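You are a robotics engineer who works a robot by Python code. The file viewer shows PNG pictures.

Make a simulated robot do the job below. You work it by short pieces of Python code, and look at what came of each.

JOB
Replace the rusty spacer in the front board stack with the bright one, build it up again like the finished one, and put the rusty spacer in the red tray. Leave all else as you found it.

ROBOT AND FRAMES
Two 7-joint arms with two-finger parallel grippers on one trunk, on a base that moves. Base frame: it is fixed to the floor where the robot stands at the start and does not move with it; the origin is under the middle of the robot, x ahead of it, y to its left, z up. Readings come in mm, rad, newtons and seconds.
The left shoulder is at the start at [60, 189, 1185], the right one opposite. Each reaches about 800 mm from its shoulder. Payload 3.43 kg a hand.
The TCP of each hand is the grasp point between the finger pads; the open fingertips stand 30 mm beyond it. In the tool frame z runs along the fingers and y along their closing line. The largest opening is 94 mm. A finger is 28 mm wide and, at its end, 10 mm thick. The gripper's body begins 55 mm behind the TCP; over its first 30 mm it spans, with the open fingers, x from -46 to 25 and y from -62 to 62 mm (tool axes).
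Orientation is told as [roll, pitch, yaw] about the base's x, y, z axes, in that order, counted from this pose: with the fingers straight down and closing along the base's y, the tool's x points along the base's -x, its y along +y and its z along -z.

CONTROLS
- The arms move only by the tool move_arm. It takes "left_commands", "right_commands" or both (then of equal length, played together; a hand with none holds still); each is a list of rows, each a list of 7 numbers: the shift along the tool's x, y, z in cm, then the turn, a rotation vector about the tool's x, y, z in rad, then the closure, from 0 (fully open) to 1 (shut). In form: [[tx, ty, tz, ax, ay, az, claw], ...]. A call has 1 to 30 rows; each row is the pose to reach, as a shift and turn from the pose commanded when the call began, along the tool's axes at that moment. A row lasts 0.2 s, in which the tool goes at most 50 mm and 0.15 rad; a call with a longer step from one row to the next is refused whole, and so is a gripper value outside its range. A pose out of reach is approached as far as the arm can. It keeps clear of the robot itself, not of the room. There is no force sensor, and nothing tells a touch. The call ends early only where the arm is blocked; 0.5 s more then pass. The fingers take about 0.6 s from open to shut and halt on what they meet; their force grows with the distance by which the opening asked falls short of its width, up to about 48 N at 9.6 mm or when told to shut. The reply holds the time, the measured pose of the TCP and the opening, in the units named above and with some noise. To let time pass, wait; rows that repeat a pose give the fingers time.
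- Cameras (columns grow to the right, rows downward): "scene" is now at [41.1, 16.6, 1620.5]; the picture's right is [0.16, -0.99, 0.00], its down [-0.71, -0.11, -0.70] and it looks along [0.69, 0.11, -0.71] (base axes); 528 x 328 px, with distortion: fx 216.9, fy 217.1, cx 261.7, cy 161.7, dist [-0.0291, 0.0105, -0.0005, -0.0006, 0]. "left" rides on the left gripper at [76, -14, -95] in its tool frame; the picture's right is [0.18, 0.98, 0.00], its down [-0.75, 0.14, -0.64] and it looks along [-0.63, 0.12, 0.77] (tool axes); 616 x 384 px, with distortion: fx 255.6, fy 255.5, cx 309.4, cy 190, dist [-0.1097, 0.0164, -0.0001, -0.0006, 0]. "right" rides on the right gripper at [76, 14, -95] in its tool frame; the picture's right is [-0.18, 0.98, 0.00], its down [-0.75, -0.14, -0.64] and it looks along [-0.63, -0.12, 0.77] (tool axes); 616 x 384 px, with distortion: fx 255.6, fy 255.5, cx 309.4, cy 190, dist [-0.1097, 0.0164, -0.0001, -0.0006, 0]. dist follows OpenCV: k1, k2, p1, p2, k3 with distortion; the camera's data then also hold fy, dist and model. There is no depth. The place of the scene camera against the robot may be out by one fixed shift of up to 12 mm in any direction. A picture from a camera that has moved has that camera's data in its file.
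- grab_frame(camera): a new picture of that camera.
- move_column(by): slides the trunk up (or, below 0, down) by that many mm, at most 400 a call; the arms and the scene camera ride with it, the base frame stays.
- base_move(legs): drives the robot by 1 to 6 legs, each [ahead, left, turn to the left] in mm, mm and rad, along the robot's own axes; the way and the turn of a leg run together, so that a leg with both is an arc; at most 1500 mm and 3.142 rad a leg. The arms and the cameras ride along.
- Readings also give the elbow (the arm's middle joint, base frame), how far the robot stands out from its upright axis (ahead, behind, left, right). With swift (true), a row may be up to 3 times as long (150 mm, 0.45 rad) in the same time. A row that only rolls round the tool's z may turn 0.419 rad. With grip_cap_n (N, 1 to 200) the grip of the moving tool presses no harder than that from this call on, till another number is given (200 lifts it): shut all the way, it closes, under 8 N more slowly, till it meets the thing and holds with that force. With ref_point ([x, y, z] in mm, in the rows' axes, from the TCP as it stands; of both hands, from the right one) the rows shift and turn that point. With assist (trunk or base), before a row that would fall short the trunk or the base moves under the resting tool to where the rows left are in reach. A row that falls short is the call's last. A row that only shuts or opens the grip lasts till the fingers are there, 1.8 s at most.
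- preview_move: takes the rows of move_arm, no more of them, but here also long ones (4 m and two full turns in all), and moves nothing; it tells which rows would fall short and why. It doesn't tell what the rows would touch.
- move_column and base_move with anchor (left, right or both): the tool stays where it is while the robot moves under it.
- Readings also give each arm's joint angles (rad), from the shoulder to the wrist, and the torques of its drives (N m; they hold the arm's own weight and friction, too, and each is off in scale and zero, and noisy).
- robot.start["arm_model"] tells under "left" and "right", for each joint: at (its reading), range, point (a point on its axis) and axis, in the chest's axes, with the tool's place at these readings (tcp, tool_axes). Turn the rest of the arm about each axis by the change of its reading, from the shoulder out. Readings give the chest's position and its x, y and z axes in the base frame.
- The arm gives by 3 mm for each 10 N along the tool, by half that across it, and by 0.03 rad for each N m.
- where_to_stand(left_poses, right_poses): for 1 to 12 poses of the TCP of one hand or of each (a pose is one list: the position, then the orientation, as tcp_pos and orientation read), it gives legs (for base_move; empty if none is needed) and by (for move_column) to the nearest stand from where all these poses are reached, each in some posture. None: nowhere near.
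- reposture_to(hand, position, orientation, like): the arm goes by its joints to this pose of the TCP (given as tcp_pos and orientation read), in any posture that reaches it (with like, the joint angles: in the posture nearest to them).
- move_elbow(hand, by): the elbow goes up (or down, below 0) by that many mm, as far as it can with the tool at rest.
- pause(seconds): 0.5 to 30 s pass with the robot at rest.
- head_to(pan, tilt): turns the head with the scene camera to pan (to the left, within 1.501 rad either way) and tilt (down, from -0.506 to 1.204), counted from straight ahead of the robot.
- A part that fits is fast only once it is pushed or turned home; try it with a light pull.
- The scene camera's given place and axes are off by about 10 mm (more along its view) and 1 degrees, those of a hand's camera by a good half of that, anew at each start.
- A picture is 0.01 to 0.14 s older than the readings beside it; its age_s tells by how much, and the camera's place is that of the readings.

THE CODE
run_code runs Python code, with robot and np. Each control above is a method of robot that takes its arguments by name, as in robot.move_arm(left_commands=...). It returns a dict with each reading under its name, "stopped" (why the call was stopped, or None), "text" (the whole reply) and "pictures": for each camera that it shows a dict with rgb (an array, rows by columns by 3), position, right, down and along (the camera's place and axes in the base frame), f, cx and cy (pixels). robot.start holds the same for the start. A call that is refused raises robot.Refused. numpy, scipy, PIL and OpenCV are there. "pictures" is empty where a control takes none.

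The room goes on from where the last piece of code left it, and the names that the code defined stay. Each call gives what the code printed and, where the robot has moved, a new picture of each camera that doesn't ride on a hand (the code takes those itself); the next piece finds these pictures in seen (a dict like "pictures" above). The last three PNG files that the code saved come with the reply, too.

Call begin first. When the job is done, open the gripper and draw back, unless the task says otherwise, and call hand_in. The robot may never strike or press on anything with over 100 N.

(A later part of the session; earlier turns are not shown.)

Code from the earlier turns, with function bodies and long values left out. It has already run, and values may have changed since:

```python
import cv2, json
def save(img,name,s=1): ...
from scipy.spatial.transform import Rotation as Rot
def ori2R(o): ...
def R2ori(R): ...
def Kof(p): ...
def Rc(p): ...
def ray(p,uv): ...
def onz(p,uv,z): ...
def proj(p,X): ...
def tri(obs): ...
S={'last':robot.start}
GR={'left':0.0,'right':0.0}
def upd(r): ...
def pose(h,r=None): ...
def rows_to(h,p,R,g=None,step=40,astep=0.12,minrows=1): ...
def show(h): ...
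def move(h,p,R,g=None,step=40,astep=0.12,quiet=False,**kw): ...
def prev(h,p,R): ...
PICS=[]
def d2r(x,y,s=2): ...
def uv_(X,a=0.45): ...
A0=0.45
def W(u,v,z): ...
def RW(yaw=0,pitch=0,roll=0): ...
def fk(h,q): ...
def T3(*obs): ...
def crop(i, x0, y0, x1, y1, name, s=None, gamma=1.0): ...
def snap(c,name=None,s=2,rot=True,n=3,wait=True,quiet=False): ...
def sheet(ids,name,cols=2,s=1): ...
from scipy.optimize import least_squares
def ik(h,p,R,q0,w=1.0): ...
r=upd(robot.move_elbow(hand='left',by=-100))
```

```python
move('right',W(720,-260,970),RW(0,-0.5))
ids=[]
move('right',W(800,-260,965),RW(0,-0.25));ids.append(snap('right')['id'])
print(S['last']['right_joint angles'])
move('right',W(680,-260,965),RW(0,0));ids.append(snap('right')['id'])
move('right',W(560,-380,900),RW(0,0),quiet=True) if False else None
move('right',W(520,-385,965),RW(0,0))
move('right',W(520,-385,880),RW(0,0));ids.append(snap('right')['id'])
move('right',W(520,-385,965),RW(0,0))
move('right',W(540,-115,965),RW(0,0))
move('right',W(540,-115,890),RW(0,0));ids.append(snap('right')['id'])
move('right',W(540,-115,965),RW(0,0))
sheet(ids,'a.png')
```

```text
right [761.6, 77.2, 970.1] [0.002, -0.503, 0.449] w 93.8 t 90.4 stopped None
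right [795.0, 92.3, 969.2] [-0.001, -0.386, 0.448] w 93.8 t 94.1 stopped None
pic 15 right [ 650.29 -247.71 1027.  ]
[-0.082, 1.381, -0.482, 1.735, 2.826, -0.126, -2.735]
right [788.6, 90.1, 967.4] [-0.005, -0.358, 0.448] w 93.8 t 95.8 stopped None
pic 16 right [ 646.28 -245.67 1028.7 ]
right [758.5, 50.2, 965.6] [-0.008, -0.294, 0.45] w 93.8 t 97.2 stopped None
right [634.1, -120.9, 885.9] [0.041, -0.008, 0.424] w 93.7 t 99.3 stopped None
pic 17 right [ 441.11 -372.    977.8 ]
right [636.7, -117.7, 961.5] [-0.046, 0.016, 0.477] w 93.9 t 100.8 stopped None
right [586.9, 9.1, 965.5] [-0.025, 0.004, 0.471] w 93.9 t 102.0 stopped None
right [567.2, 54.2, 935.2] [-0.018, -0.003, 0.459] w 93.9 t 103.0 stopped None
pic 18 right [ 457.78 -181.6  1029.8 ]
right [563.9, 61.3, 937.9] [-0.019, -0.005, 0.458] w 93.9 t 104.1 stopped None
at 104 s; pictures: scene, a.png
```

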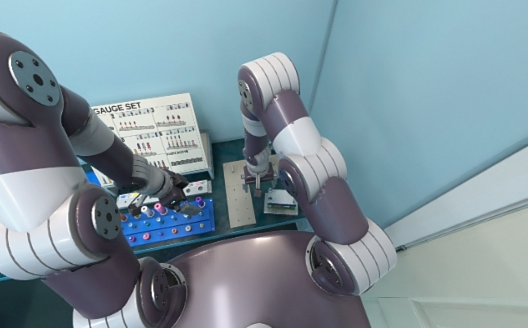

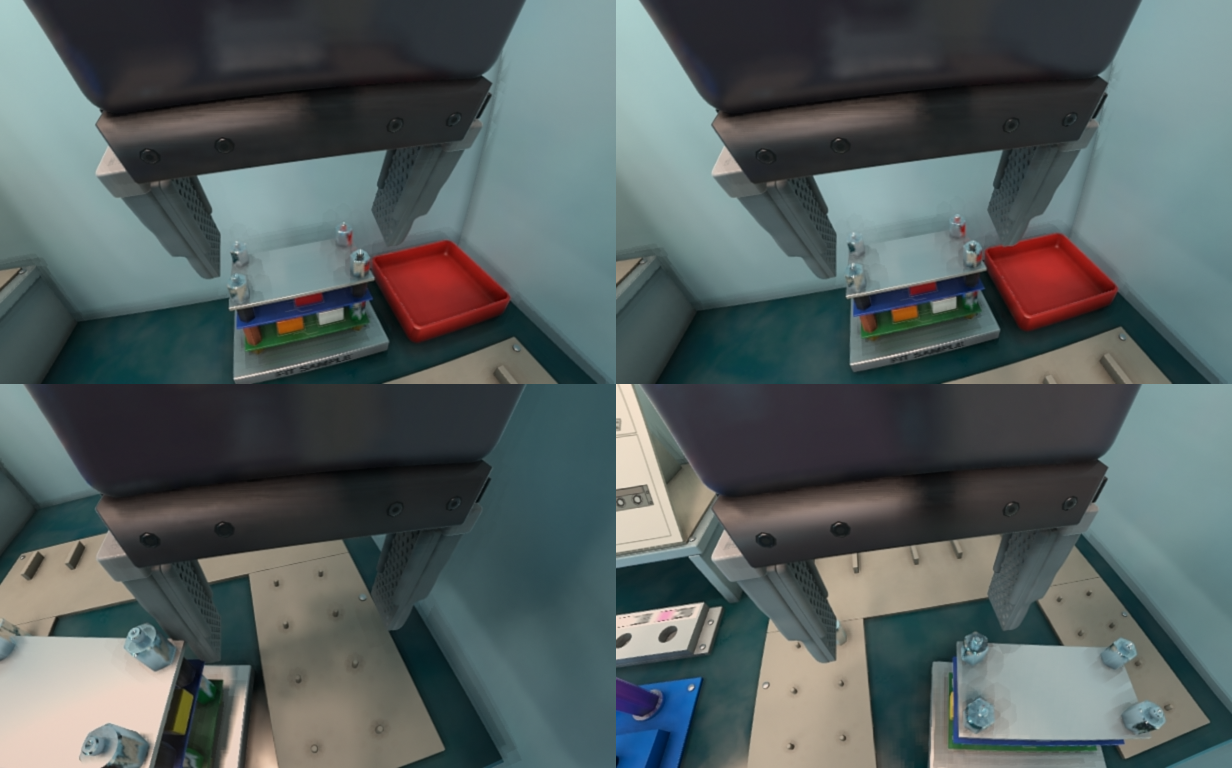

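```python
print(S['last']['text'])
class Short(Exception): pass
def move(h,p,R,g=None,step=40,astep=0.12,quiet=False,tol=6,check=True,**kw):
    rows=rows_to(h,p,R,g,step,astep)
    assert len(rows)<=30,len(rows)
    rows=[[float(x) for x in row] for row in rows]
    if check:
        t=robot.preview_move(**{h+'_commands':rows})['text']
        if 'every row is in reach' not in t: raise Short('preview: '+t)
    if g is not None: GR[h]=g
    r=upd(robot.move_arm(**{h+'_commands':rows},**kw))
    X,Rm=pose(h);e=np.linalg.norm(X-p);ea=Rot.from_matrix(Rm.T@R).magnitude()
    if not quiet: show(h)
    if r['stopped'] or 'out of reach' in r['text'] or e>tol or ea>0.03:
        raise Short(f'err {e:.1f} {ea:.3f} '+r['text'])
    return r
def show(h):
    r=S['last']; X,Rm=pose(h); o=R2ori(Rot.from_euler('z',-A0).as_matrix()@Rm)
    print(h,uv_(X),np.round(o,3).tolist(),'w',r[h+'_gripper_width'],'q',r[h+'_joint angles'],'t',r['t'],r['stopped'] or '')
show('right')
X,Rm=pose('right')
prev('right',X+[0,0,60],Rm)
p=snap('left','a.png');p=snap('right','b.png')
```

```text
t: 104.1
left_tcp_pos: [406.9, 242.8, 1058.5]
left_orientation: [0.002, -0.297, -0.753]
left_gripper_width: 94.0
left_joint angles: [0.093, 0.497, -0.009, 2.566, -1.592, -0.286, 0.295]
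left_joint torques: [-0.5, -8.3, -5.89, -1.56, 0.02, -0.17, 0.0]
left_elbow: [314.6, 251.1, 1521.1]
right_tcp_pos: [563.9, 61.3, 937.9]
right_orientation: [-0.019, -0.005, 0.458]
right_gripper_width: 93.9
right_joint angles: [-0.349, 1.094, -0.243, 2.22, 2.875, -0.073, -2.52]
right_joint torques: [-0.79, -14.17, -5.96, -1.59, -0.01, -0.13, 0.0]
right_elbow: [523.3, 24.4, 1409.8]
right hand out of reach, approached as far as the arm can: row 1 (row 1: joint 5 at its end (1 is at the shoulder); short by 23.0 mm and 0.017 rad)
right joints allow a turn about the tool's z of: [5.411, -0.524]
trunk travel left (down, up): [-831.0, 159.0]
robot x, y, heading: [189.6, -43.3, 0.465]
stands out: [429.0, 262.0, 277.0, 272.0]
chest position: [190.7, -39.1, 1257.7]
chest axes: [[0.8938, 0.4484, -0.0015], [-0.4484, 0.8938, -0.0006], [0.0011, 0.0013, 1.0]]
head pan, tilt: [-0.199, 1.002]
right [ 534.43 -190.08  937.9 ] [-0.019, -0.005, 0.008] w 93.9 q [-0.349, 1.094, -0.243, 2.22, 2.875, -0.073, -2.52] t 104.1 
right hand would fall short: row 1, 2 (row 1: joint 5 at its end (1 is at the shoulder); short by 21.0 mm and 0.0 rad; another posture of the arm reaches the last pose; with assist the robot looks for a place from which the rows are in reach)
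pic 19 left [ 422.93  130.42 1127.5 ]
pic 20 right [ 458.13 -173.99 1031.6 ]
at 105 s; pictures: scene, a.png, b.png
```

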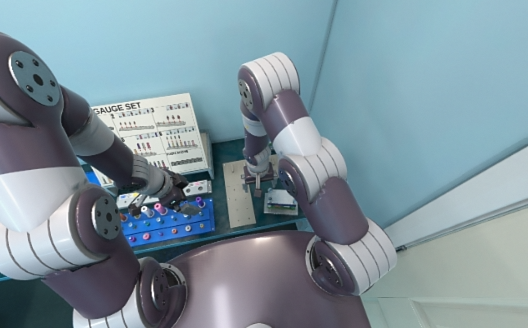

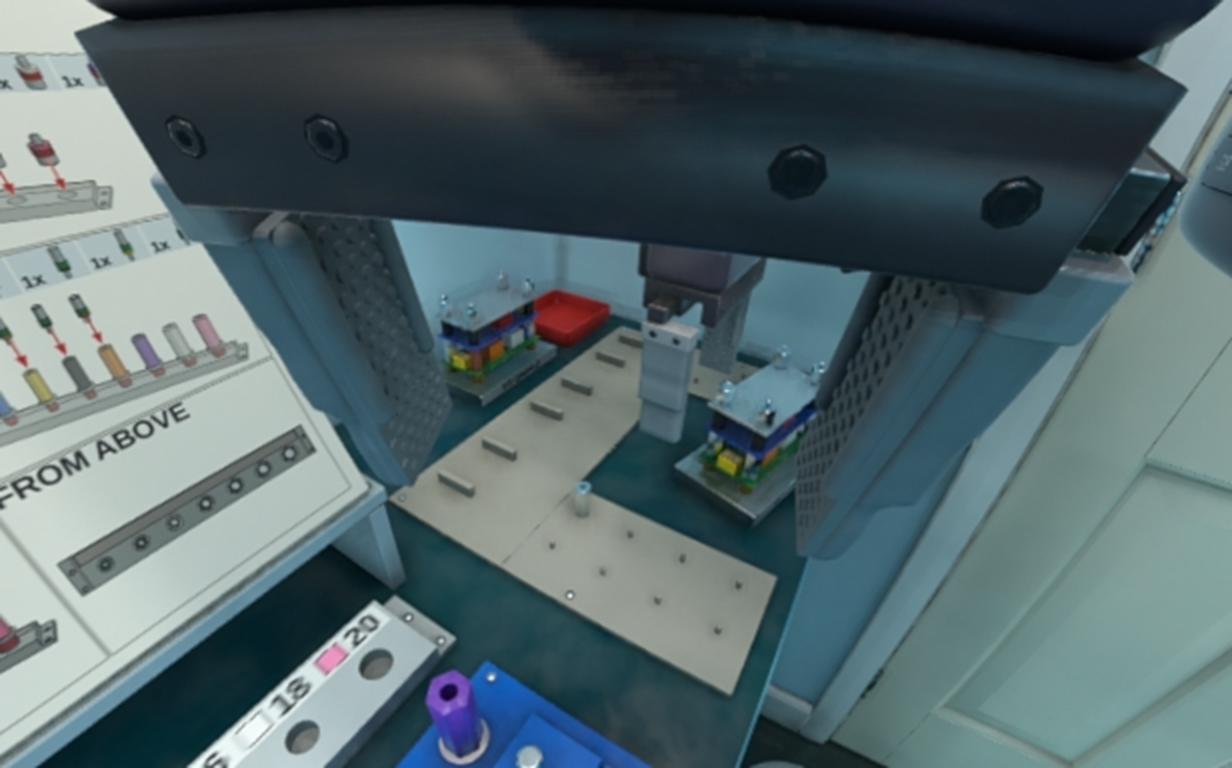

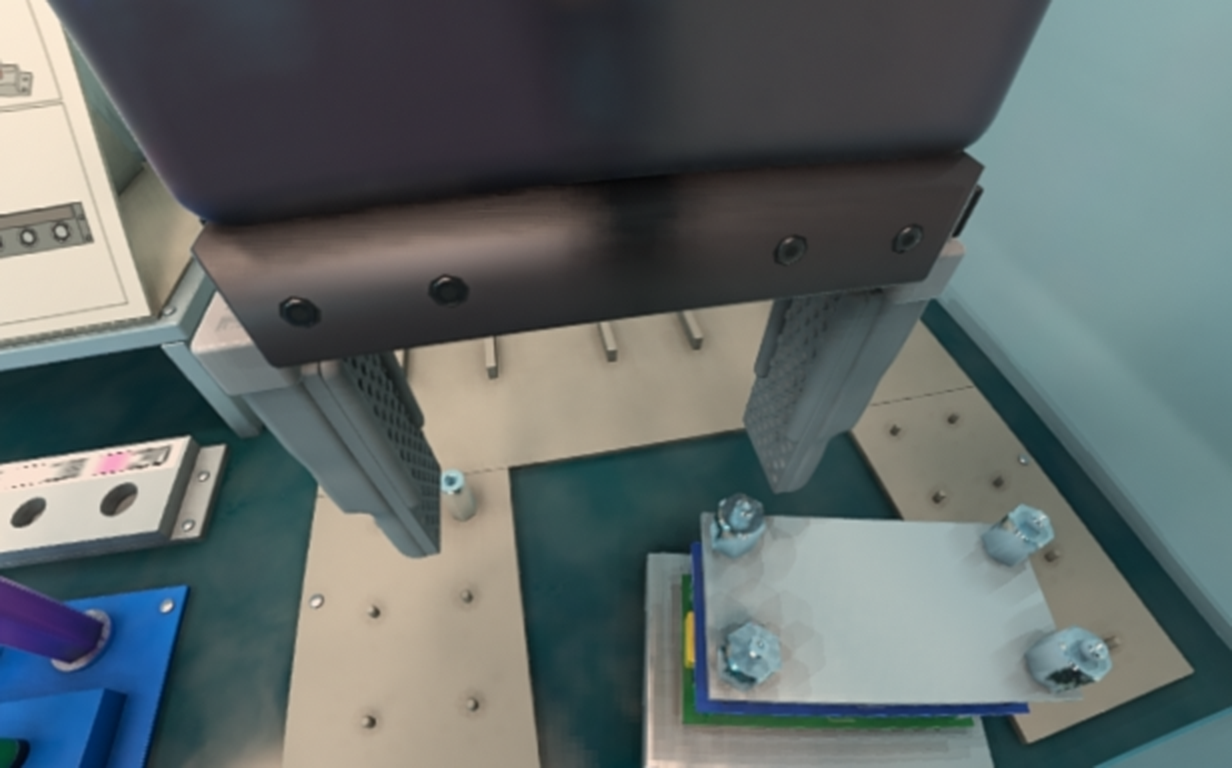

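```python
r=upd(robot.move_column(by=110));show('right');print(r['chest position'],r['stopped'])
X,Rm=pose('right')
tgt=W(540,-230,1080)
q,e=ik('right',tgt,RW(),[-0.2,0.7,0.2,2,0,0.3,0.2]);print(q,e)
r=upd(robot.reposture_to(hand='right',position=tgt.tolist(),orientation=R2ori(RW()).tolist(),like=q.tolist()))
show('right');print(r['chest position'])
```

```text
right [ 535.31 -189.17 1046.8 ] [-0.019, -0.005, 0.008] w 93.9 q [-0.351, 1.091, -0.23, 2.211, 2.875, -0.072, -2.52] t 106.9 
[190.6, -38.6, 1368.0] None
[-0.22  0.59  0.5   1.85 -0.    0.2   0.23] 0.0002980444301856652
right [ 539.54 -230.53 1079.4 ] [0.004, 0.001, -0.004] w 93.9 q [-0.216, 1.061, -0.48, 2.405, 0.021, 0.155, 0.215] t 110.5 
[190.9, -39.5, 1355.1]
at 110 s; pictures: scene
```

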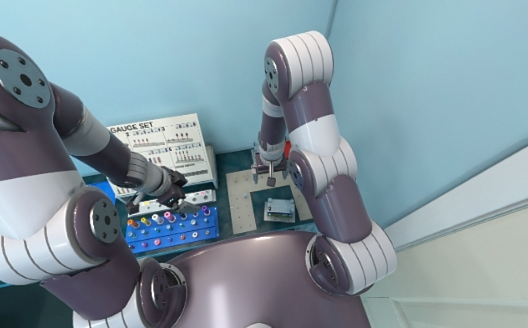

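```python
r=upd(robot.move_column(by=-190,anchor='both'));show('right');show('left');print(r['chest position'],r['stopped'])
move('right',W(500,-260,1000),RW())
p=snap('right','a.png')
move('right',W(490,-260,970),RW(0.8))
p=snap('right','b.png')
```

```text
right [ 539.37 -231.56 1080.2 ] [0.004, 0.003, -0.004] w 93.9 q [-0.215, 0.515, -0.452, 2.335, 0.005, 0.742, 0.229] t 113.9 
left [ 471.96   41.33 1168.7 ] [0.002, -0.297, -1.203] w 94.0 q [0.091, 0.017, -0.274, 2.423, -2.78, -0.925, 1.623] t 113.9 
[190.7, -39.4, 1167.7] None
right [ 500.9  -260.62 1000.8 ] [-0.004, -0.001, 0.006] w 93.9 q [-0.155, 0.571, -0.325, 2.532, -0.017, 0.361, 0.18] t 115.0 
pic 21 right [ 424.16 -244.76 1094.2 ]
right [ 490.38 -259.87  968.  ] [0.003, 0.0, 0.795] w 93.9 q [-0.157, 0.623, -0.279, 2.557, 0.012, 0.243, -0.634] t 119.5 
pic 22 right [ 426.2  -302.39 1065.6 ]
at 120 s; pictures: scene, a.png, b.png
```

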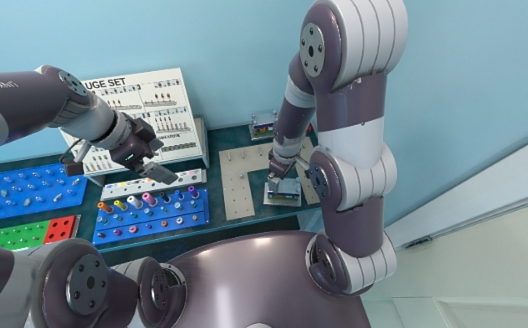

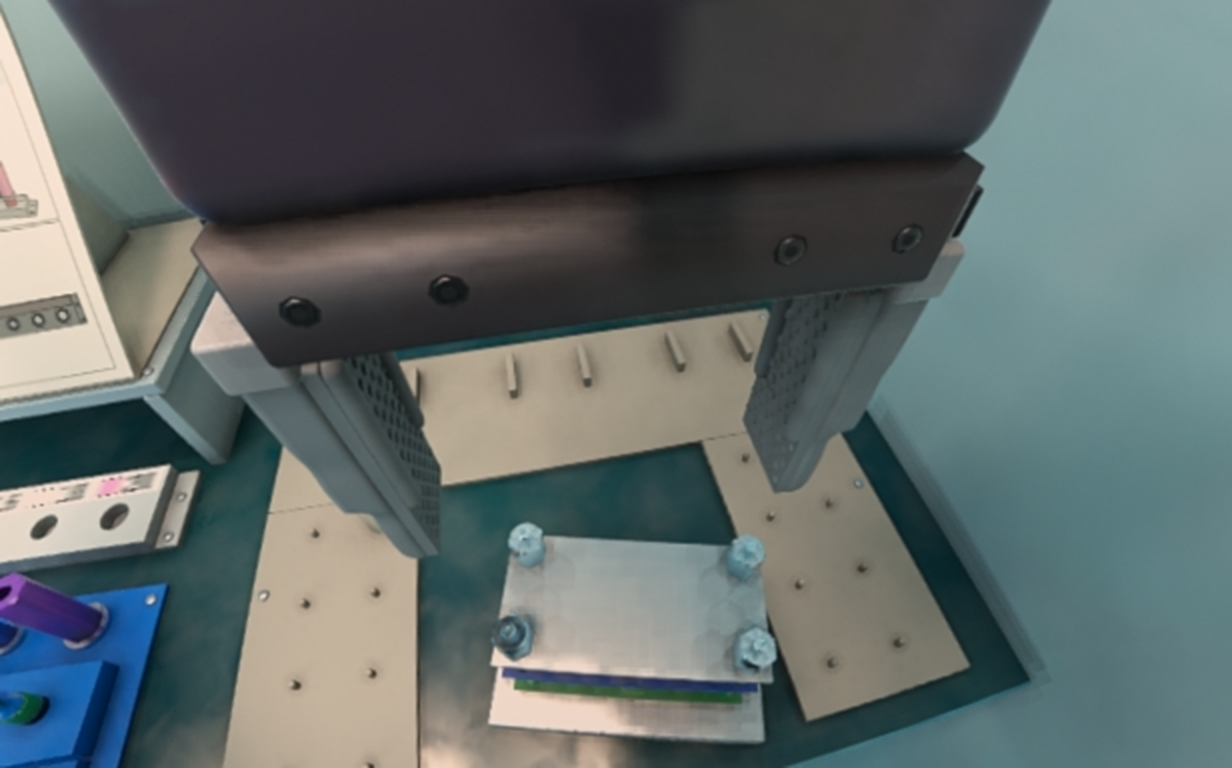

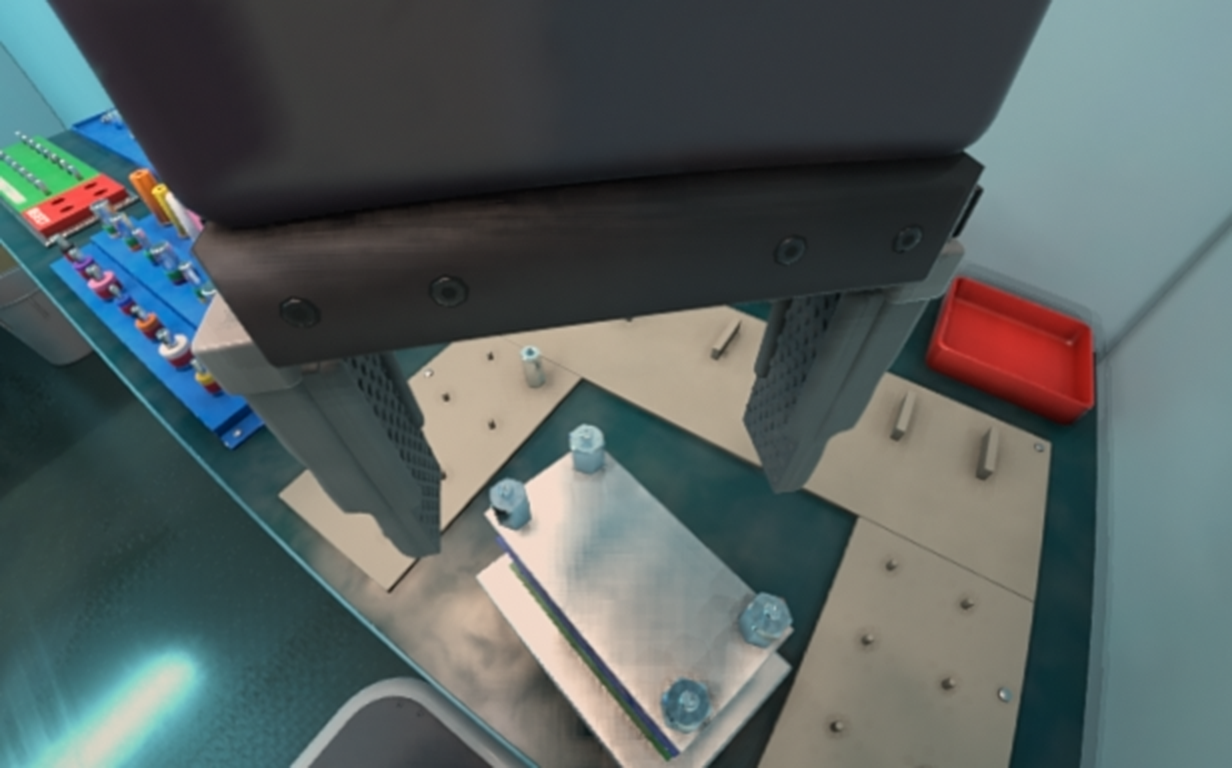

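```python
print('nutBL',T3((21,525,537),(22,586,434)))
print('nutBR',T3((21,748,548),(22,771,612)))
print('nutFL',T3((21,510,629),(22,507,492)))
print('nutFR',T3((21,760,644),(22,687,702)))
pins0=[]
for q in [(315,533),(306,604),(296,685),(376,593),(372,673),(370,766),(745,458),(770,517),(799,585),(831,663),(828,503),(862,568),(898,642)]:
    X=uv_(onz(PICS[21],d2r(*q),799));print(q,X)
```

```text
nutBL (array([ 515.82, -226.54,  895.7 ]), [array([-0. ,  0.4]), array([ 0.3, -0.3])])
nutBR (array([ 497.35, -318.39,  887.2 ]), [array([-0. , -0.2]), array([-0.2,  0.2])])
nutFL (array([ 479.05, -217.9 ,  895.52]), [array([-0.1, -1. ]), array([-0.6,  0.8])])
nutFR (array([ 457.32, -308.34,  892.94]), [array([-0.4, -1.4]), array([-0.9,  1.5])])
(315, 533) [582.53 -85.41 799.  ]
(306, 604) [537.27 -87.02 799.  ]
(296, 685) [493.01 -87.92 799.  ]
(376, 593) [ 538.44 -128.48  799.  ]
(372, 673) [ 494.35 -129.5   799.  ]
(370, 766) [ 450.12 -131.09  799.  ]
(745, 458) [ 590.65 -369.55  799.  ]
(770, 517) [ 545.7  -370.57  799.  ]
(799, 585) [ 500.94 -371.96  799.  ]
(831, 663) [ 456.52 -372.98  799.  ]
(828, 503) [ 547.55 -411.98  799.  ]
(862, 568) [ 502.47 -414.17  799.  ]
(898, 642) [ 458.02 -415.29  799.  ]
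at 120 s; pictures: none, as the robot has not moved
```

```python
th=0.023
def G(i,v0,u0): return np.array([u0+45*i*np.cos(th),v0+45*i*np.sin(th),799])
PIN={}
for nm,u0,v0 in [('a',448.3,-89),('b',449.7,-131),('c',456.3,-373),('d',457.6,-415.3)]:
    for i in range(4): PIN[nm+str(i)]=G(i,v0,u0)
def patch(p,X,r=12,s=5):
    uv=proj(p,W(*X))[0]
    M=np.array([[-1/s,0,uv[0]+r],[0,-1/s,uv[1]+r]])
    return cv2.warpAffine(p['rgb'],M,(2*r*s,2*r*s),flags=cv2.INTER_CUBIC|cv2.WARP_INVERSE_MAP)
rows=[]
for i in [2,5,7,9,11,17,21,22]:
    rows.append(np.hstack([patch(PICS[i],PIN[k]) for k in ['a1','a2','a3','b1','b2','c0','c2','c3','d2','d3']]))
save(np.vstack(rows),'a.png')
```

```text
at 120 s; pictures: a.png
```

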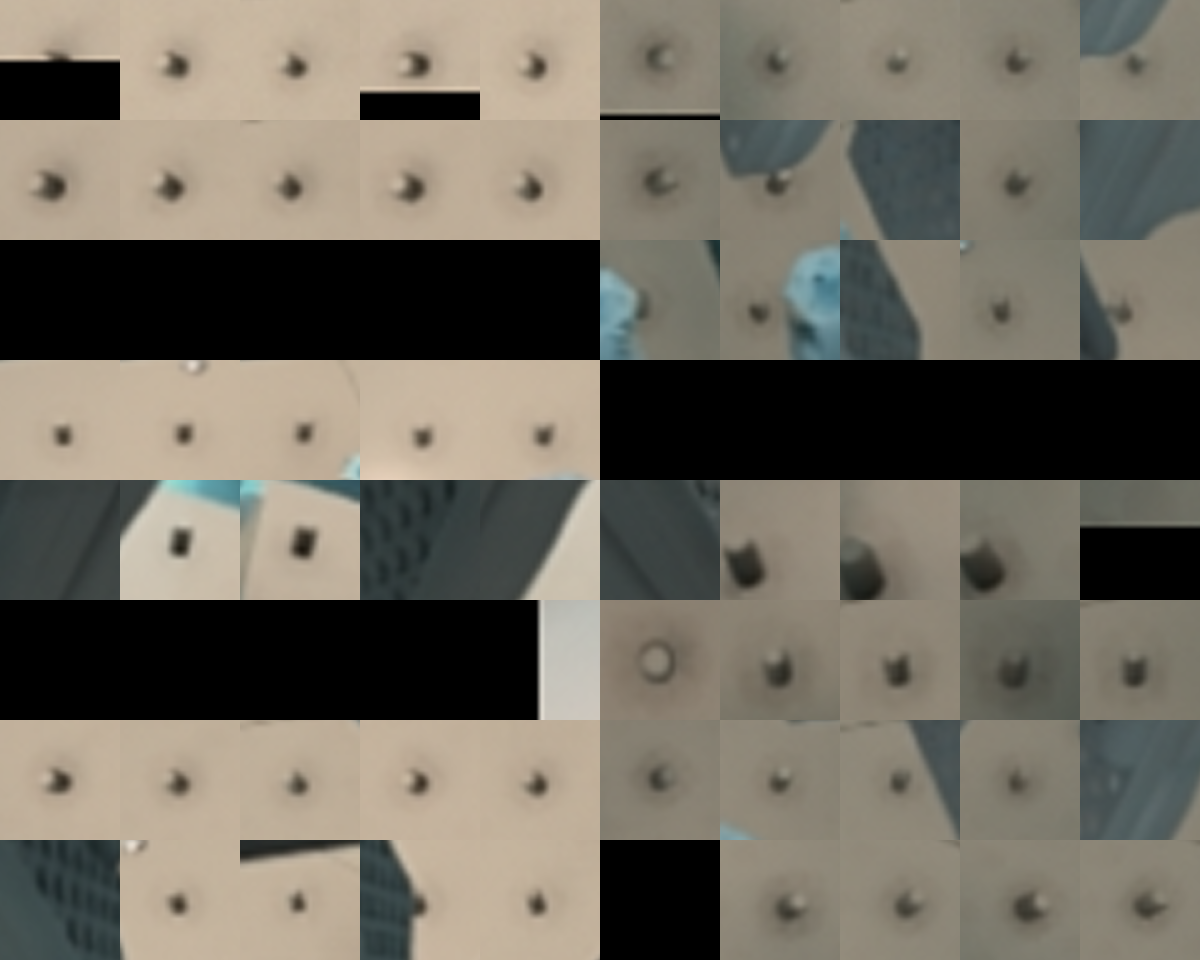

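```python
from scipy import ndimage as ndi
from scipy.optimize import minimize
def circ(X,r,z,n=24,ph=0):
    a=np.arange(n)*2*np.pi/n+ph; return np.array([W(X[0]+r*np.cos(t),X[1]+r*np.sin(t),z) for t in a])
def fitpin(p,X,rad=1.9,h=6.0,zb=795.5,search=9):
    c=proj(p,W(X[0],X[1],zb))[0]
    if (W(*X)-p['position'])@p['along']<40: return None
    sc=p['f']/np.linalg.norm(W(*X)-p['position']); R=int(np.ceil(sc*5.5))+2
    g=p['rgb'].astype(float).mean(2)
    mid=proj(p,W(X[0],X[1],zb+h/2))[0]
    if not(R+search<mid[0]<615-R-search and R+2<mid[1]<383-R-2): return None
    ss=6;N=(R+4)
    def mask(pts):
        m=np.zeros((2*N*ss+1,2*N*ss+1),np.uint8);q=cv2.convexHull(np.round((pts-mid+N)*ss*16).astype(np.int32));cv2.fillConvexPoly(m,q,255,cv2.LINE_AA,4);return m/255.
    b=proj(p,circ(X,rad,zb));t=proj(p,circ(X,rad,zb+h))
    full=mask(np.vstack([b,t]));top=mask(t);base=mask(b)
    halo=ndi.gaussian_filter(base,2.2*sc*ss)*(1-full)
    B=[ndi.gaussian_filter(m,0.75*ss) for m in (full-top,top,halo,(full-top)*ndi.gaussian_filter(base,1.5*sc*ss))]
    def cost(d,ret=False):
        m=mid+d;x0,y0=int(round(cen[0])),int(round(cen[1]))
        yy,xx=np.mgrid[max(0,y0-R):min(384,y0+R+1),max(0,x0-R):min(616,x0+R+1)]
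        co=[(yy-m[1]+N).ravel()*ss,(xx-m[0]+N).ravel()*ss]
        A=np.column_stack([np.ones(yy.size),(xx-x0).ravel(),(yy-y0).ravel()]+[ndi.map_coordinates(k,co,order=1,mode='nearest') for k in B])
        y=g[yy,xx].ravel();co_,*_=np.linalg.lstsq(A,y,rcond=None);res=np.sqrt(np.mean((A@co_-y)**2))
        return (res,co_,y.std()) if ret else res
    dog=ndi.gaussian_filter(g,1.3)-ndi.gaussian_filter(g,4)
    x0,y0=int(round(mid[0])),int(round(mid[1]));ya=max(0,y0-search);w=dog[ya:y0+search+1,x0-search:x0+search+1];iy,ix=np.unravel_index(w.argmin(),w.shape)
    cen=np.array([x0-search+ix,ya+iy],float)
    best=min(((cost(cen-mid+[a,b_]),a,b_) for a in np.arange(-2.5,2.6,.5) for b_ in np.arange(-2.5,2.6,.5)))
    s=minimize(cost,cen-mid+best[1:],method='Nelder-Mead',options=dict(xatol=.01,fatol=1e-4,initial_simplex=cen-mid+best[1:]+np.array([[0,0],[.3,0],[0,.3]])))
    res,co,sd=cost(s.x,True)
    if res>0.33*sd or res>4 or co[3]+.3*co[6]>-12 or co[0]<90: return None
    return mid+s.x,res,co
for h in (4,5,6,7,8):
  print(h,[np.round(np.mean([fitpin(PICS[i],PIN[k],rad=r,h=h)[1] for i,k in [(5,'a1'),(5,'a2'),(17,'c1'),(22,'d2'),(11,'d2'),(11,'d3')] if fitpin(PICS[i],PIN[k],rad=r,h=h)]),2) for r in (1.5,1.8,2.1)])
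```

```text
numpy/_core/fromnumeric.py:3860: RuntimeWarning: Mean of empty slice.
  return _methods._mean(a, axis=axis, dtype=dtype,
numpy/_core/_methods.py:144: RuntimeWarning: invalid value encountered in scalar divide
  ret = ret.dtype.type(ret / rcount)
4 [np.float64(3.43), np.float64(3.95), np.float64(nan)]
5 [np.float64(3.06), np.float64(3.27), np.float64(3.81)]
6 [np.float64(3.16), np.float64(3.08), np.float64(3.29)]
7 [np.float64(3.51), np.float64(3.41), np.float64(3.34)]
8 [np.float64(3.84), np.float64(3.54), np.float64(3.47)]
at 120 s; pictures: none, as the robot has not moved
```

```python
import inspect
src=None
def fitpin(p,X,rad=1.7,h=5.5,zb=None,search=9):
    zb=X[2]-2.75 if zb is None else zb
    c3=(W(*X)-p['position'])@Rc(p)
    if c3[2]<40 or abs(c3[0]/c3[2])>1.5 or abs(c3[1]/c3[2])>0.95: return None
    sc=p['f']/np.linalg.norm(W(*X)-p['position']); R=int(np.ceil(sc*4.5))+2
    g=p['rgb'].astype(float).mean(2)
    mid=proj(p,W(X[0],X[1],zb+h/2))[0]
    if not(R+search<mid[0]<615-R-search and R+2<mid[1]<383-R-search): return None
    ss=6;N=(R+4)
    def mask(pts):
        m=np.zeros((2*N*ss+1,2*N*ss+1),np.uint8);q=cv2.convexHull(np.round((pts-mid+N)*ss*16).astype(np.int32));cv2.fillConvexPoly(m,q,255,cv2.LINE_AA,4);return m/255.
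    b=proj(p,circ(X,rad,zb));t=proj(p,circ(X,rad,zb+h))
    full=mask(np.vstack([b,t]));top=mask(t);base=mask(b)
    halo=ndi.gaussian_filter(base,2.2*sc*ss)*(1-full)
    B=[ndi.gaussian_filter(m,0.75*ss) for m in (full-top,top,halo,(full-top)*ndi.gaussian_filter(base,1.5*sc*ss))]
    def cost(d,ret=False):
        m=mid+d;x0,y0=int(round(cen[0])),int(round(cen[1]))
        yy,xx=np.mgrid[max(0,y0-R):min(384,y0+R+1),max(0,x0-R):min(616,x0+R+1)]
        co=[(yy-m[1]+N).ravel()*ss,(xx-m[0]+N).ravel()*ss]
        A=np.column_stack([np.ones(yy.size),(xx-x0).ravel(),(yy-y0).ravel()]+[ndi.map_coordinates(k,co,order=1,mode='nearest') for k in B])
        y=g[yy,xx].ravel();co_,*_=np.linalg.lstsq(A,y,rcond=None);res=np.sqrt(np.mean((A@co_-y)**2))
        return (res,co_,y.std()) if ret else res
    dog=ndi.gaussian_filter(g,1.3)-ndi.gaussian_filter(g,4)
    x0,y0=int(round(mid[0])),int(round(mid[1]));ya=max(0,y0-search);w=dog[ya:y0+search+1,x0-search:x0+search+1];iy,ix=np.unravel_index(w.argmin(),w.shape)
    cen=np.array([x0-search+ix,ya+iy],float)
    best=min(((cost(cen-mid+[a,b_]),a,b_) for a in np.arange(-2,2.1,.5) for b_ in np.arange(-2,2.1,.5)))
    s=minimize(cost,cen-mid+best[1:],method='Nelder-Mead',options=dict(xatol=.01,fatol=1e-4,initial_simplex=cen-mid+best[1:]+np.array([[0,0],[.3,0],[0,.3]])))
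    res,co,sd=cost(s.x,True)
    if res>0.36*sd or res>6 or co[3]+.3*co[6]>-12 or co[0]<90 or abs(co[1])+abs(co[2])>1.3: return None
    return mid+s.x,res,co
OBS=[]
def gather(ids,search=9):
    out=[]
    for i in ids:
        n=0
        for k,X in PIN.items():
            if k=='b3': continue
            f=fitpin(PICS[i],X,search=search)
            if f: out.append((i,k,f[0]));n+=1
        print(i,n,end='; ')
    return out
OBS=gather([2,3,5,6,7,8,9,10,11,17,18,20,21,22])
MOUNT={'left':np.zeros(6),'right':np.zeros(6)}
def corr(p,m=None,extra=None):
    m=MOUNT[p['cam']] if m is None else m
    if extra is not None: m=m+extra
    pos0,R_=(p['pos0'],p['R0']) if 'pos0' in p else (np.array(p['position']),Rc(p))
    R2=R_@Rot.from_rotvec(m[3:6]).as_matrix()
    q=dict(p);q['pos0']=pos0;q['R0']=R_;q['position']=pos0+R_@m[:3];q['right'],q['down'],q['along']=R2.T;return q
def BA(OBS,verbose=True):
    keys=sorted({o[1] for o in OBS});ids=sorted({o[0] for o in OBS})
    def f(x):
        r=[];ms={'right':x[:6],'left':x[6:12]};P={k:np.r_[x[13+2*j:15+2*j],x[12]] for j,k in enumerate(keys)}
        for i in ids:
            q=corr(PICS[i],ms[PICS[i]['cam']]);oo=[o for o in OBS if o[0]==i]
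            r.append((proj(q,[W(*P[o[1]]) for o in oo])-np.array([o[2] for o in oo])).ravel())
        return np.concatenate(r+[x[:3]/10,x[3:6]/.02,x[6:9]/10,x[9:12]/.02])
    x0=np.r_[MOUNT['right'],MOUNT['left'],799,np.concatenate([PIN[k][:2] for k in keys])]
    s=least_squares(f,x0,loss='soft_l1',f_scale=0.5,x_scale='jac');x=s.x
    r=s.fun[:-12].reshape(-1,2);j=0
    for i in ids:
        n=sum(o[0]==i for o in OBS);print(i,n,'mean',r[j:j+n].mean(0),'sd',r[j:j+n].std(0));j+=n
    print('right',x[:3],np.degrees(x[3:6]),'left',x[6:9],np.degrees(x[9:12]),'z',x[12])
    return x,{k:np.r_[x[13+2*j:15+2*j],x[12]] for j,k in enumerate(keys)}
x,PP=BA(OBS)
for k in PP: print(k,PP[k])
```

```text
2 9; 3 10; 5 10; 6 5; 7 3; 8 7; 9 7; 10 3; 11 5; 17 5; 18 8; 20 7; 21 11; 22 8; 2 9 mean [-0.39 -0.02] sd [0.36 0.32]
3 10 mean [-0.2  -0.02] sd [0.11 0.12]
5 10 mean [-0.14  0.6 ] sd [0.22 0.1 ]
6 5 mean [1.24 0.22] sd [0.04 0.06]
7 3 mean [-0.19  0.06] sd [0.11 0.2 ]
8 7 mean [ 0.05 -0.36] sd [0.11 0.16]
9 7 mean [-0.01  1.  ] sd [0.11 0.07]
10 3 mean [ 0.44 -1.12] sd [0.19 0.37]
11 5 mean [-1.05  0.06] sd [0.91 0.6 ]
17 5 mean [0.03 0.41] sd [0.25 0.34]
18 8 mean [0.2  0.16] sd [0.29 0.23]
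20 7 mean [-0.16 -0.67] sd [0.12 0.11]
21 11 mean [ 0.53 -0.23] sd [0.4  0.16]
22 8 mean [ 0.1  -0.26] sd [0.24 0.18]
right [-2.09  4.79 -3.34] [-0.31 -0.31  0.85] left [0. 0. 0.] [-0.  0. -0.] z 805.409007978078
a0 [453.42 -88.5  805.41]
a1 [498.52 -87.37 805.41]
a2 [543.7  -86.8  805.41]
a3 [588.94 -86.22 805.41]
b0 [ 453.97 -130.62  805.41]
b1 [ 499.05 -129.65  805.41]
b2 [ 544.28 -129.11  805.41]
c0 [ 457.47 -374.13  805.41]
c1 [ 502.5  -373.89  805.41]
c2 [ 547.46 -373.78  805.41]
c3 [ 592.62 -373.14  805.41]
d0 [ 458.11 -416.67  805.41]
d1 [ 503.04 -416.29  805.41]
d2 [ 548.02 -415.73  805.41]
d3 [ 593.3  -415.27  805.41]
at 120 s; pictures: none, as the robot has not moved
```

```python
MOUNT['right']=x[:6].copy()
for k in PP: PIN[k]=PP[k]
PIN['b3']=PIN['b2']+(PIN['a3']-PIN['a2'])
def refine(i,obs=None,verbose=True):
    p=PICS[i]
    oo=obs if obs is not None else [(k,f[0]) for k,X in PIN.items() if k not in SKIP for f in [fitpin(corr(p),X,search=4)] if f]
    if len(oo)<2:
        if verbose: print('pic',i,'few pins',len(oo))
        return corr(p)
    Xs=[W(*PIN[k]) for k,_ in oo];uv=np.array([o[1] for o in oo])
    f=lambda e: np.r_[((proj(corr(p,extra=e),Xs)-uv)/0.2).ravel(),e[:3]/0.5,e[3:]/0.003]
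    s=least_squares(f,np.zeros(6),loss='soft_l1',x_scale='jac')
    if verbose: print('pic',i,'pins',len(oo),'rms',np.round(0.2*np.sqrt(np.mean(s.fun[:-6]**2)),2),'dx',s.x[:3],'mrad',s.x[3:]*1e3)
    q=corr(p,extra=s.x);q['extra']=s.x;return q
SKIP={'b3'}
CP={i:refine(i) for i in [2,3,5,6,7,8,9,10,11,17,18,20,21,22]}
def ortho(p,u0,u1,v0,v1,z,s=6):
    # image: up = +u, left = +v
    uu=np.arange(u1,u0,-1/s);vv=np.arange(v1,v0,-1/s);U,V=np.meshgrid(uu,vv,indexing='ij')
    X=np.stack([U*np.cos(A0)-V*np.sin(A0),U*np.sin(A0)+V*np.cos(A0),np.full_like(U,z)],-1)
    return sample(p,X)
def fproj(p,X):
    c=(X-p['position'])@Rc(p);x=c[...,0]/c[...,2];y=c[...,1]/c[...,2];k1,k2,p1,p2,k3=p['dist'];r2=x*x+y*y;k=1+k1*r2+k2*r2*r2
    return np.stack([p['f']*(x*k+2*p1*x*y+p2*(r2+2*x*x))+p['cx'],p['fy']*(y*k+p1*(r2+2*y*y)+2*p2*x*y)+p['cy']],-1)
def sample(p,X):
    m=fproj(p,X).astype(np.float32);return cv2.remap(p['rgb'],m[...,0],m[...,1],cv2.INTER_CUBIC)
save(np.vstack([np.hstack([ortho(CP[i],440,550,-340,-190,895,4) for i in ii]) for ii in [(5,7),(9,10),(21,22)]]),'a.png')
```

```text
pic 2 pins 9 rms 0.14 dx [ 0.05  0.14 -0.84] mrad [-0.85 -1.86  1.29]
pic 3 pins 10 rms 0.08 dx [-0.11 -0.07  0.18] mrad [ 0.15 -0.26 -0.5 ]
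pic 5 pins 10 rms 0.14 dx [0.21 0.14 0.04] mrad [-1.6  -1.12 -0.1 ]
pic 6 pins 5 rms 0.05 dx [ 0.18  0.06 -0.01] mrad [-0.69  4.18 -0.6 ]
pic 7 pins 3 rms 0.13 dx [-0.04  0.03  0.16] mrad [-0.07 -0.61  1.94]
pic 8 pins 7 rms 0.09 dx [ 0.12 -0.3   0.12] mrad [ 0.42  0.08 -1.04]
pic 9 pins 7 rms 0.06 dx [0.02 0.21 0.3 ] mrad [-3.32 -0.11 -0.99]
pic 10 pins 2 rms 0.05 dx [ 0.01 -0.2   0.2 ] mrad [ 2.28  1.69 -1.8 ]
pic 11 pins 5 rms 0.25 dx [-0.16 -0.11  0.85] mrad [-0.11 -1.07 -4.51]
pic 17 pins 5 rms 0.14 dx [ 0.11  0.12 -1.4 ] mrad [-1.9  -0.62  0.24]
pic 18 pins 8 rms 0.1 dx [-0.15  0.01  0.48] mrad [-0.05  0.84  0.9 ]
pic 20 pins 7 rms 0.08 dx [-0.08 -0.17 -0.06] mrad [ 1.71 -0.58  0.84]
pic 21 pins 11 rms 0.11 dx [ 0.09  0.09 -0.89] mrad [0.01 1.38 0.34]
pic 22 pins 8 rms 0.11 dx [ 0.1  -0.15  0.6 ] mrad [ 0.95 -0.51  0.3 ]
at 120 s; pictures: a.png
```

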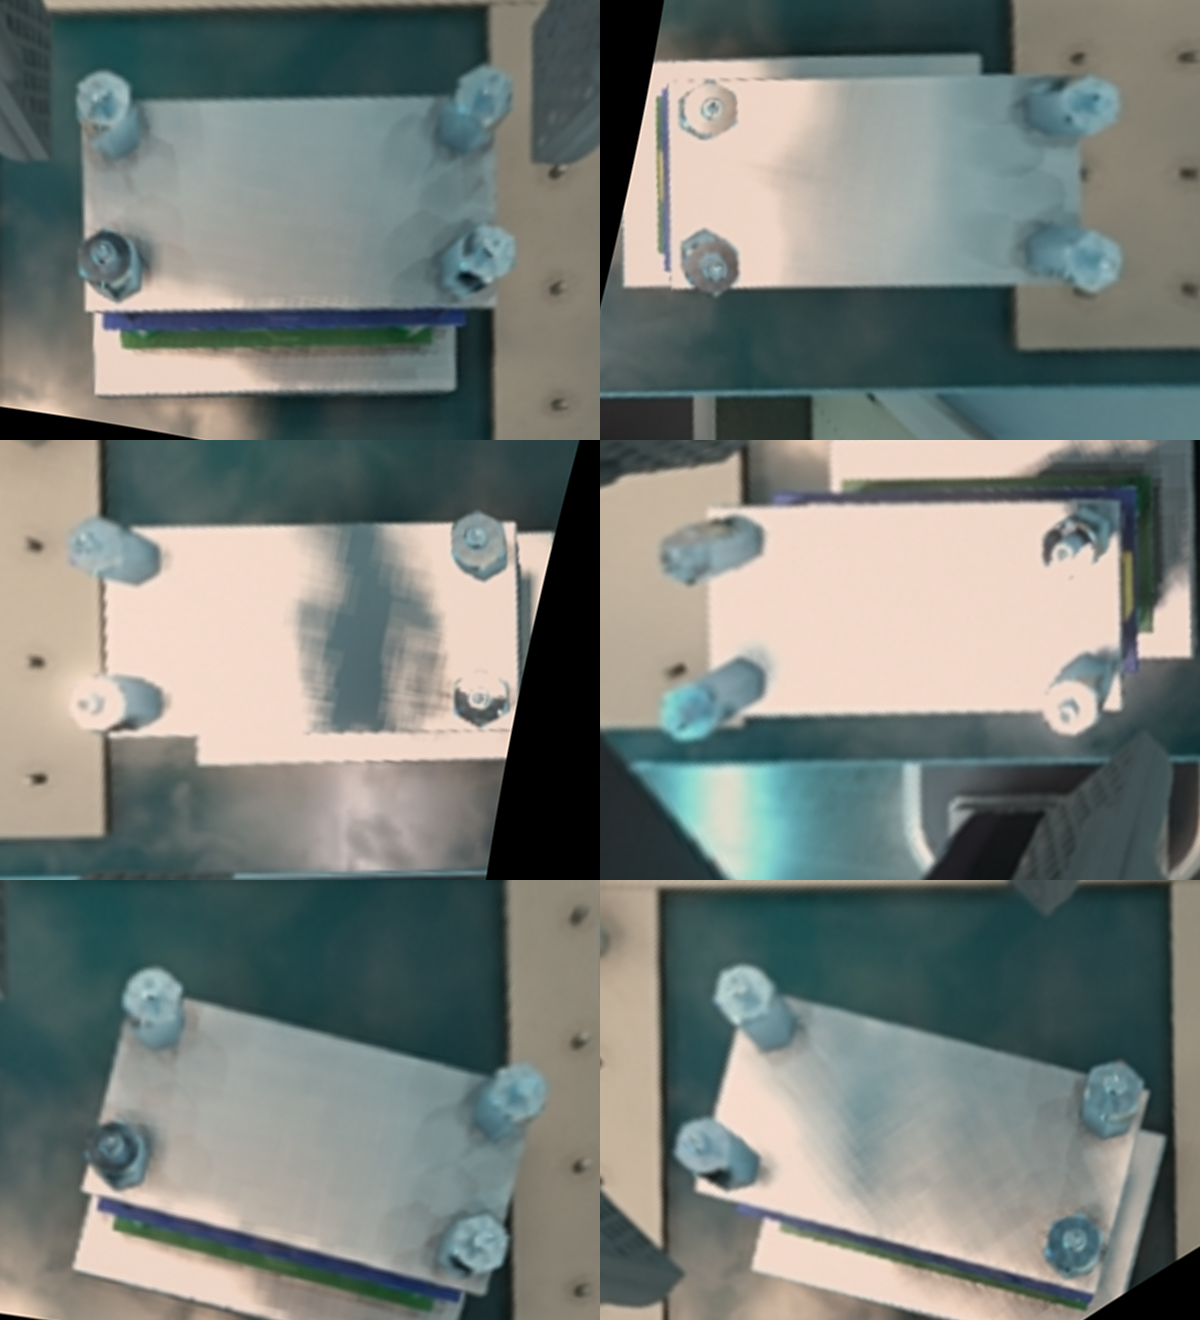

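```python
def grid_img(im,s,step=5):
    im=im.copy();h,w=im.shape[:2]
    cv2.line(im,(w//2,0),(w//2,8),(255,0,0),1);cv2.line(im,(w//2,h-8),(w//2,h),(255,0,0),1);cv2.line(im,(0,h//2),(8,h//2),(255,0,0),1);cv2.line(im,(w-8,h//2),(w,h//2),(255,0,0),1)
    cv2.circle(im,(w//2,h//2),1,(255,0,0),-1)
    return im
def oc(p,u,v,z,r=15,s=8): return grid_img(ortho(p,u-r,u+r,v-r,v+r,z,s),s)
N0={'BL':(522.5,-216.8),'BR':(523.7,-309),'FL':(484.3,-216.5),'FR':(485.5,-308.6)}
save(np.vstack([np.hstack([oc(CP[i],*N0[k],899) for i in (5,6,7,8,9,10)]) for k in N0]),'a.png')
```

```text
at 120 s; pictures: a.png
```

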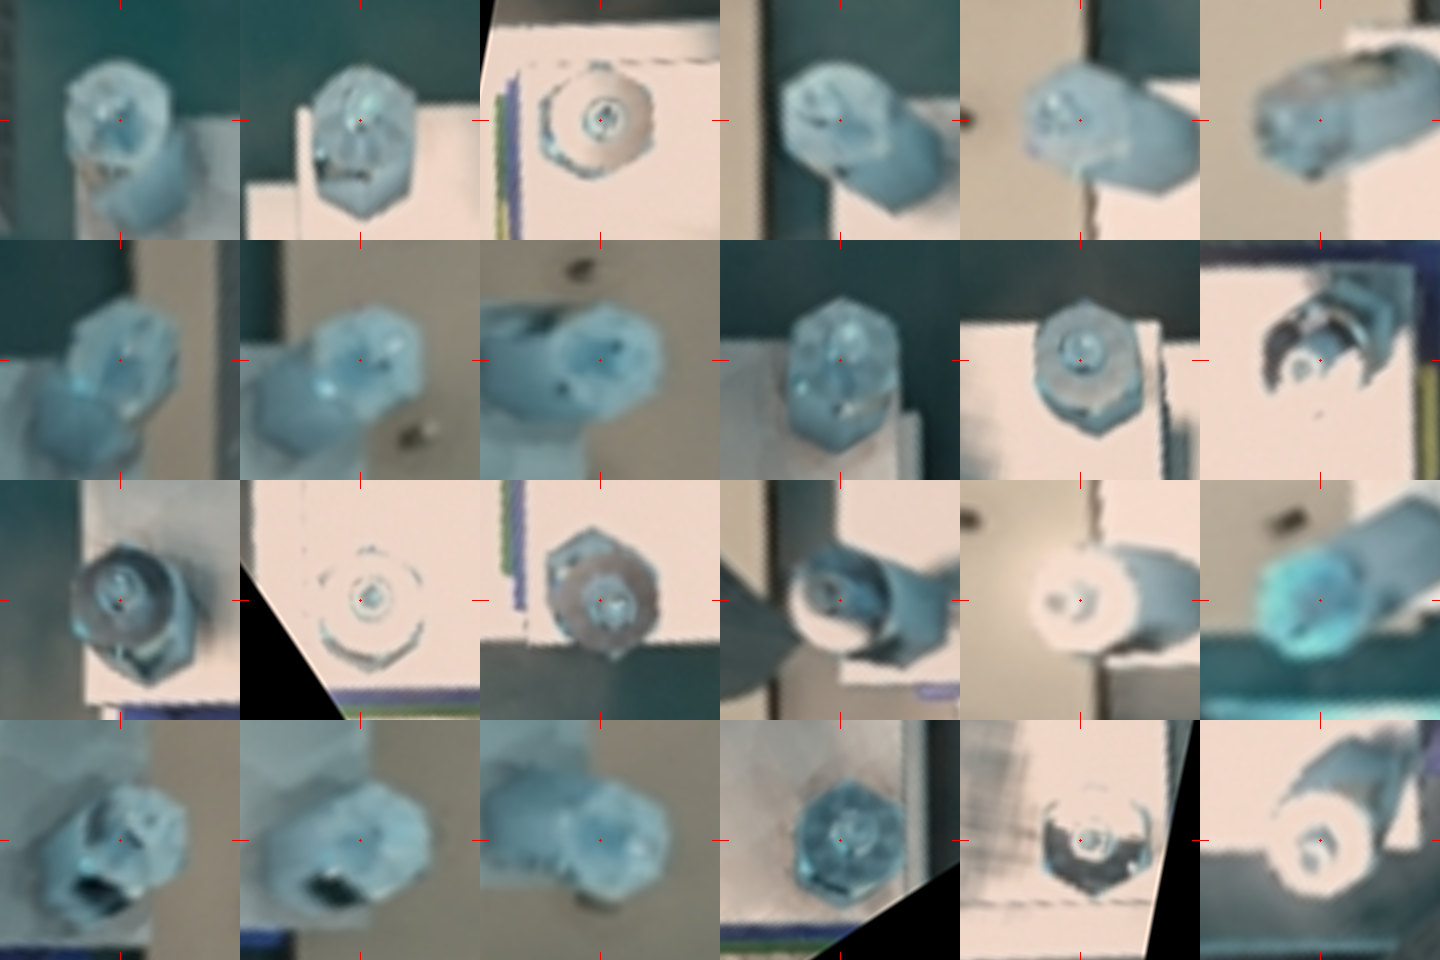

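```python
def toolpose(p):
    # tool pose from (refined) camera pose
    q0=corr(PICS[p['id']]);X,R=pose(p['cam'],p['state'])
    return X,R
def draw(p,polys,name=None,box=None,s=4,col=(255,0,0),gamma=1):
    img=p['rgb'][::-1,::-1]
    if box is None:
        allp=np.vstack([fproj(p,np.array(P)) for P in polys]);d=np.array([615,383])-allp
        box=[int(max(0,d[:,0].min()-15)),int(max(0,d[:,1].min()-15)),int(min(616,d[:,0].max()+15)),int(min(384,d[:,1].max()+15))]
    c=np.ascontiguousarray(img[box[1]:box[3],box[0]:box[2]])
    if gamma!=1: c=(255*(c/255.)**gamma).astype(np.uint8)
    c=cv2.resize(c,None,fx=s,fy=s,interpolation=cv2.INTER_CUBIC)
    for P in polys:
        d=(np.array([615,383])-fproj(p,np.array(P))-box[:2]+.5)*s-.5
        cv2.polylines(c,[np.round(d*16).astype(np.int32)],False,col,1,cv2.LINE_AA,4)
    if name: save(c,name)
    return c
def fingers(p,w=None):
    X,R=pose(p['cam'],p['state']);w=p['state'][p['cam']+'_gripper_width'] if w is None else w
    out=[]
    for sg in (1,-1):
        out.append([X+R@[a,sg*w/2,b] for a,b in [(14,0),(14,30),(-14,30),(-14,0)]])
        out.append([X+R@[14,sg*w/2,30],X+R@[14,sg*(w/2+10),30],X+R@[14,sg*(w/2+10),20]])
    return out
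N1={'BL':(521,-228),'BR':(497,-318),'FL':(483,-218),'FR':(459.5,-308)}
save(np.vstack([np.hstack([oc(CP[i],*N1[k],899.5) for k in N1]) for i in (20,21,22)]),'a.png')
move('right',W(510,-250,960),RW(-0.23),g=0.7)
p=snap('right')
draw(corr(p),fingers(p),'b.png',s=6,gamma=.7)
draw(corr(PICS[21]),fingers(PICS[21]),'c.png',s=4,gamma=.7);
```

```text
right [ 509.2  -249.19  959.3 ] [0.001, 0.001, -0.228] w 28.3 q [-0.178, 0.665, -0.243, 2.457, 0.003, 0.26, 0.417] t 122.1 
pic 23 right [ 437.08 -217.57 1054.1 ]
at 123 s; pictures: scene, a.png, b.png, c.png
```

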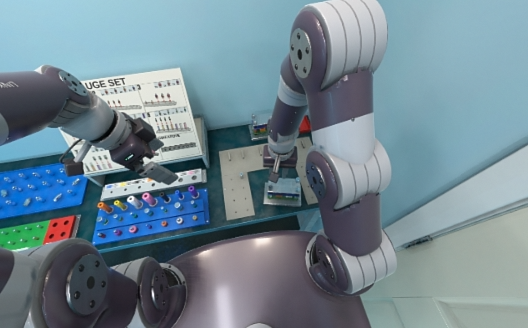

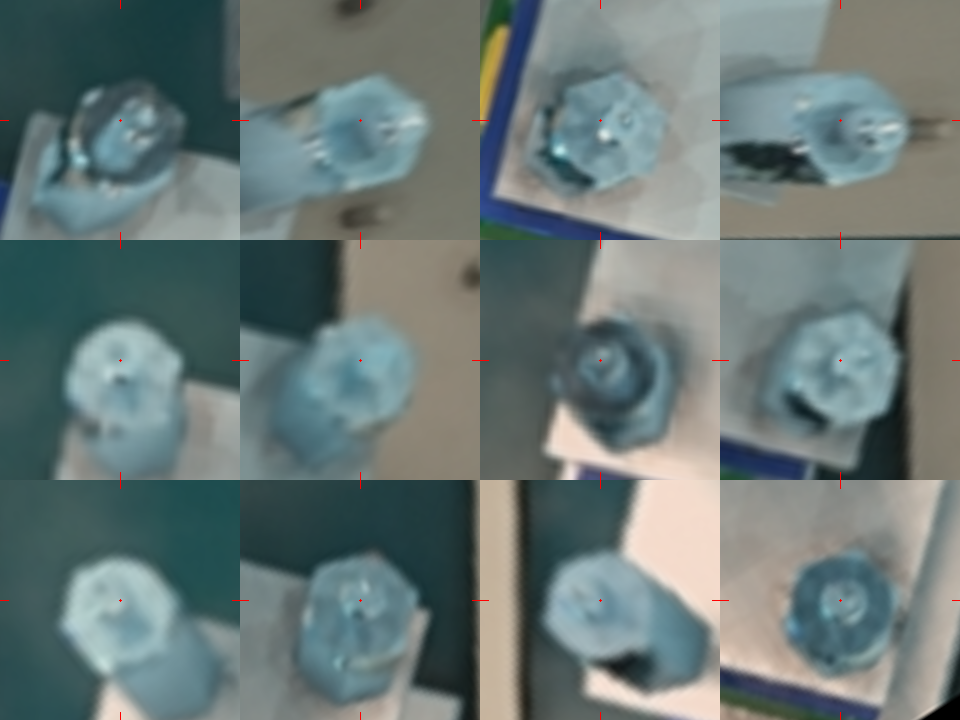

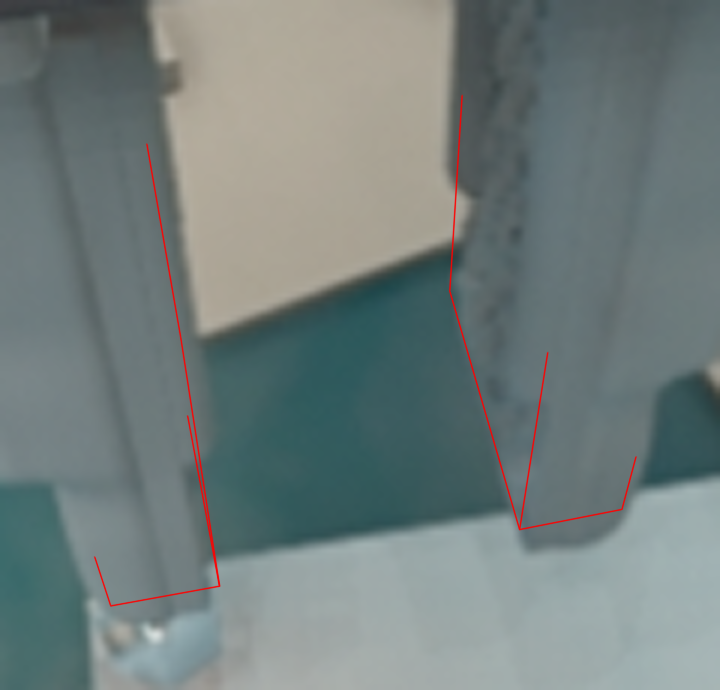

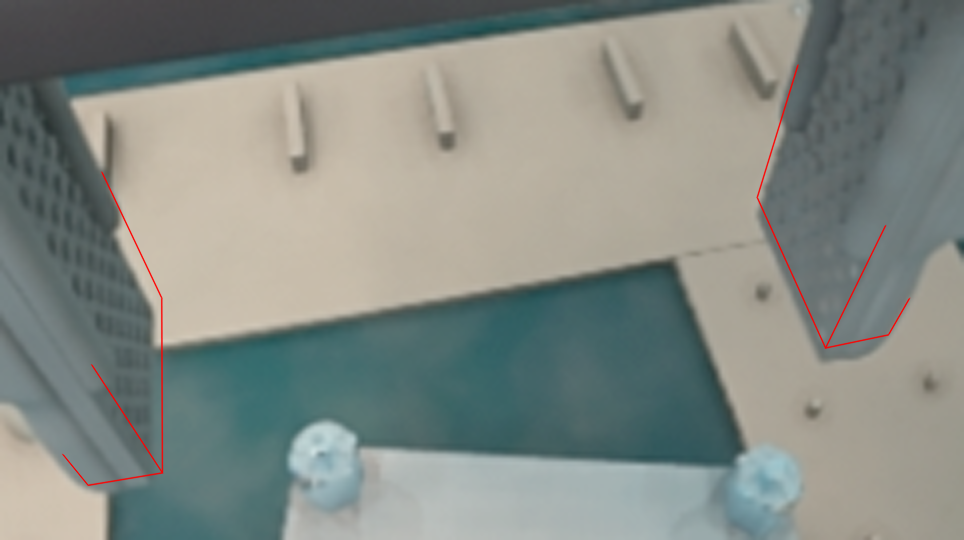

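```python
def repost(h,P,R,q0):
    q,e=ik(h,P,R,q0);print('ik',q,e);assert e<1
    r=upd(robot.reposture_to(hand=h,position=P.tolist(),orientation=R2ori(R).tolist(),like=q.tolist()));show(h);return r
print(ik('left',W(500,-110,905),RW(-np.pi/2,-0.7),[-0.25,0.96,0.64,1.67,-1.2,-0.74,-0.18]))
repost('left',W(490,20,1060),RW(-np.pi/2,-0.6),[-0.25,0.96,0.64,1.67,-1.2,-0.74,-0.18])
move('left',W(500,-90,980),RW(-np.pi/2,-0.65))
move('left',W(500,-105,905),RW(-np.pi/2,-0.7))
p=snap('left','a.png')
```

```text
(array([-0.18,  0.52,  0.65,  1.89, -1.5 , -0.69,  0.12]), np.float64(0.0003996651169377454))
ik [ 0.21  0.15  0.3   2.17 -2.33 -0.86  0.69] 0.0028359458706695194
left [ 489.76   21.85 1059.6 ] [-0.001, -0.602, -1.567] w 94.0 q [0.216, 0.295, -0.003, 2.346, -2.318, -0.85, 0.675] t 124.2 
left [501.79 -92.8  979.1 ] [-0.003, -0.645, -1.574] w 94.0 q [-0.147, 0.475, 0.176, 2.258, -1.751, -0.654, 0.384] t 125.5 
left [ 498.81 -103.57  906.4 ] [0.001, -0.702, -1.57] w 94.0 q [-0.161, 0.653, 0.349, 2.115, -1.449, -0.698, 0.031] t 126.4 
pic 24 left [484.44  15.2  930.2 ]
at 127 s; pictures: scene, a.png
```

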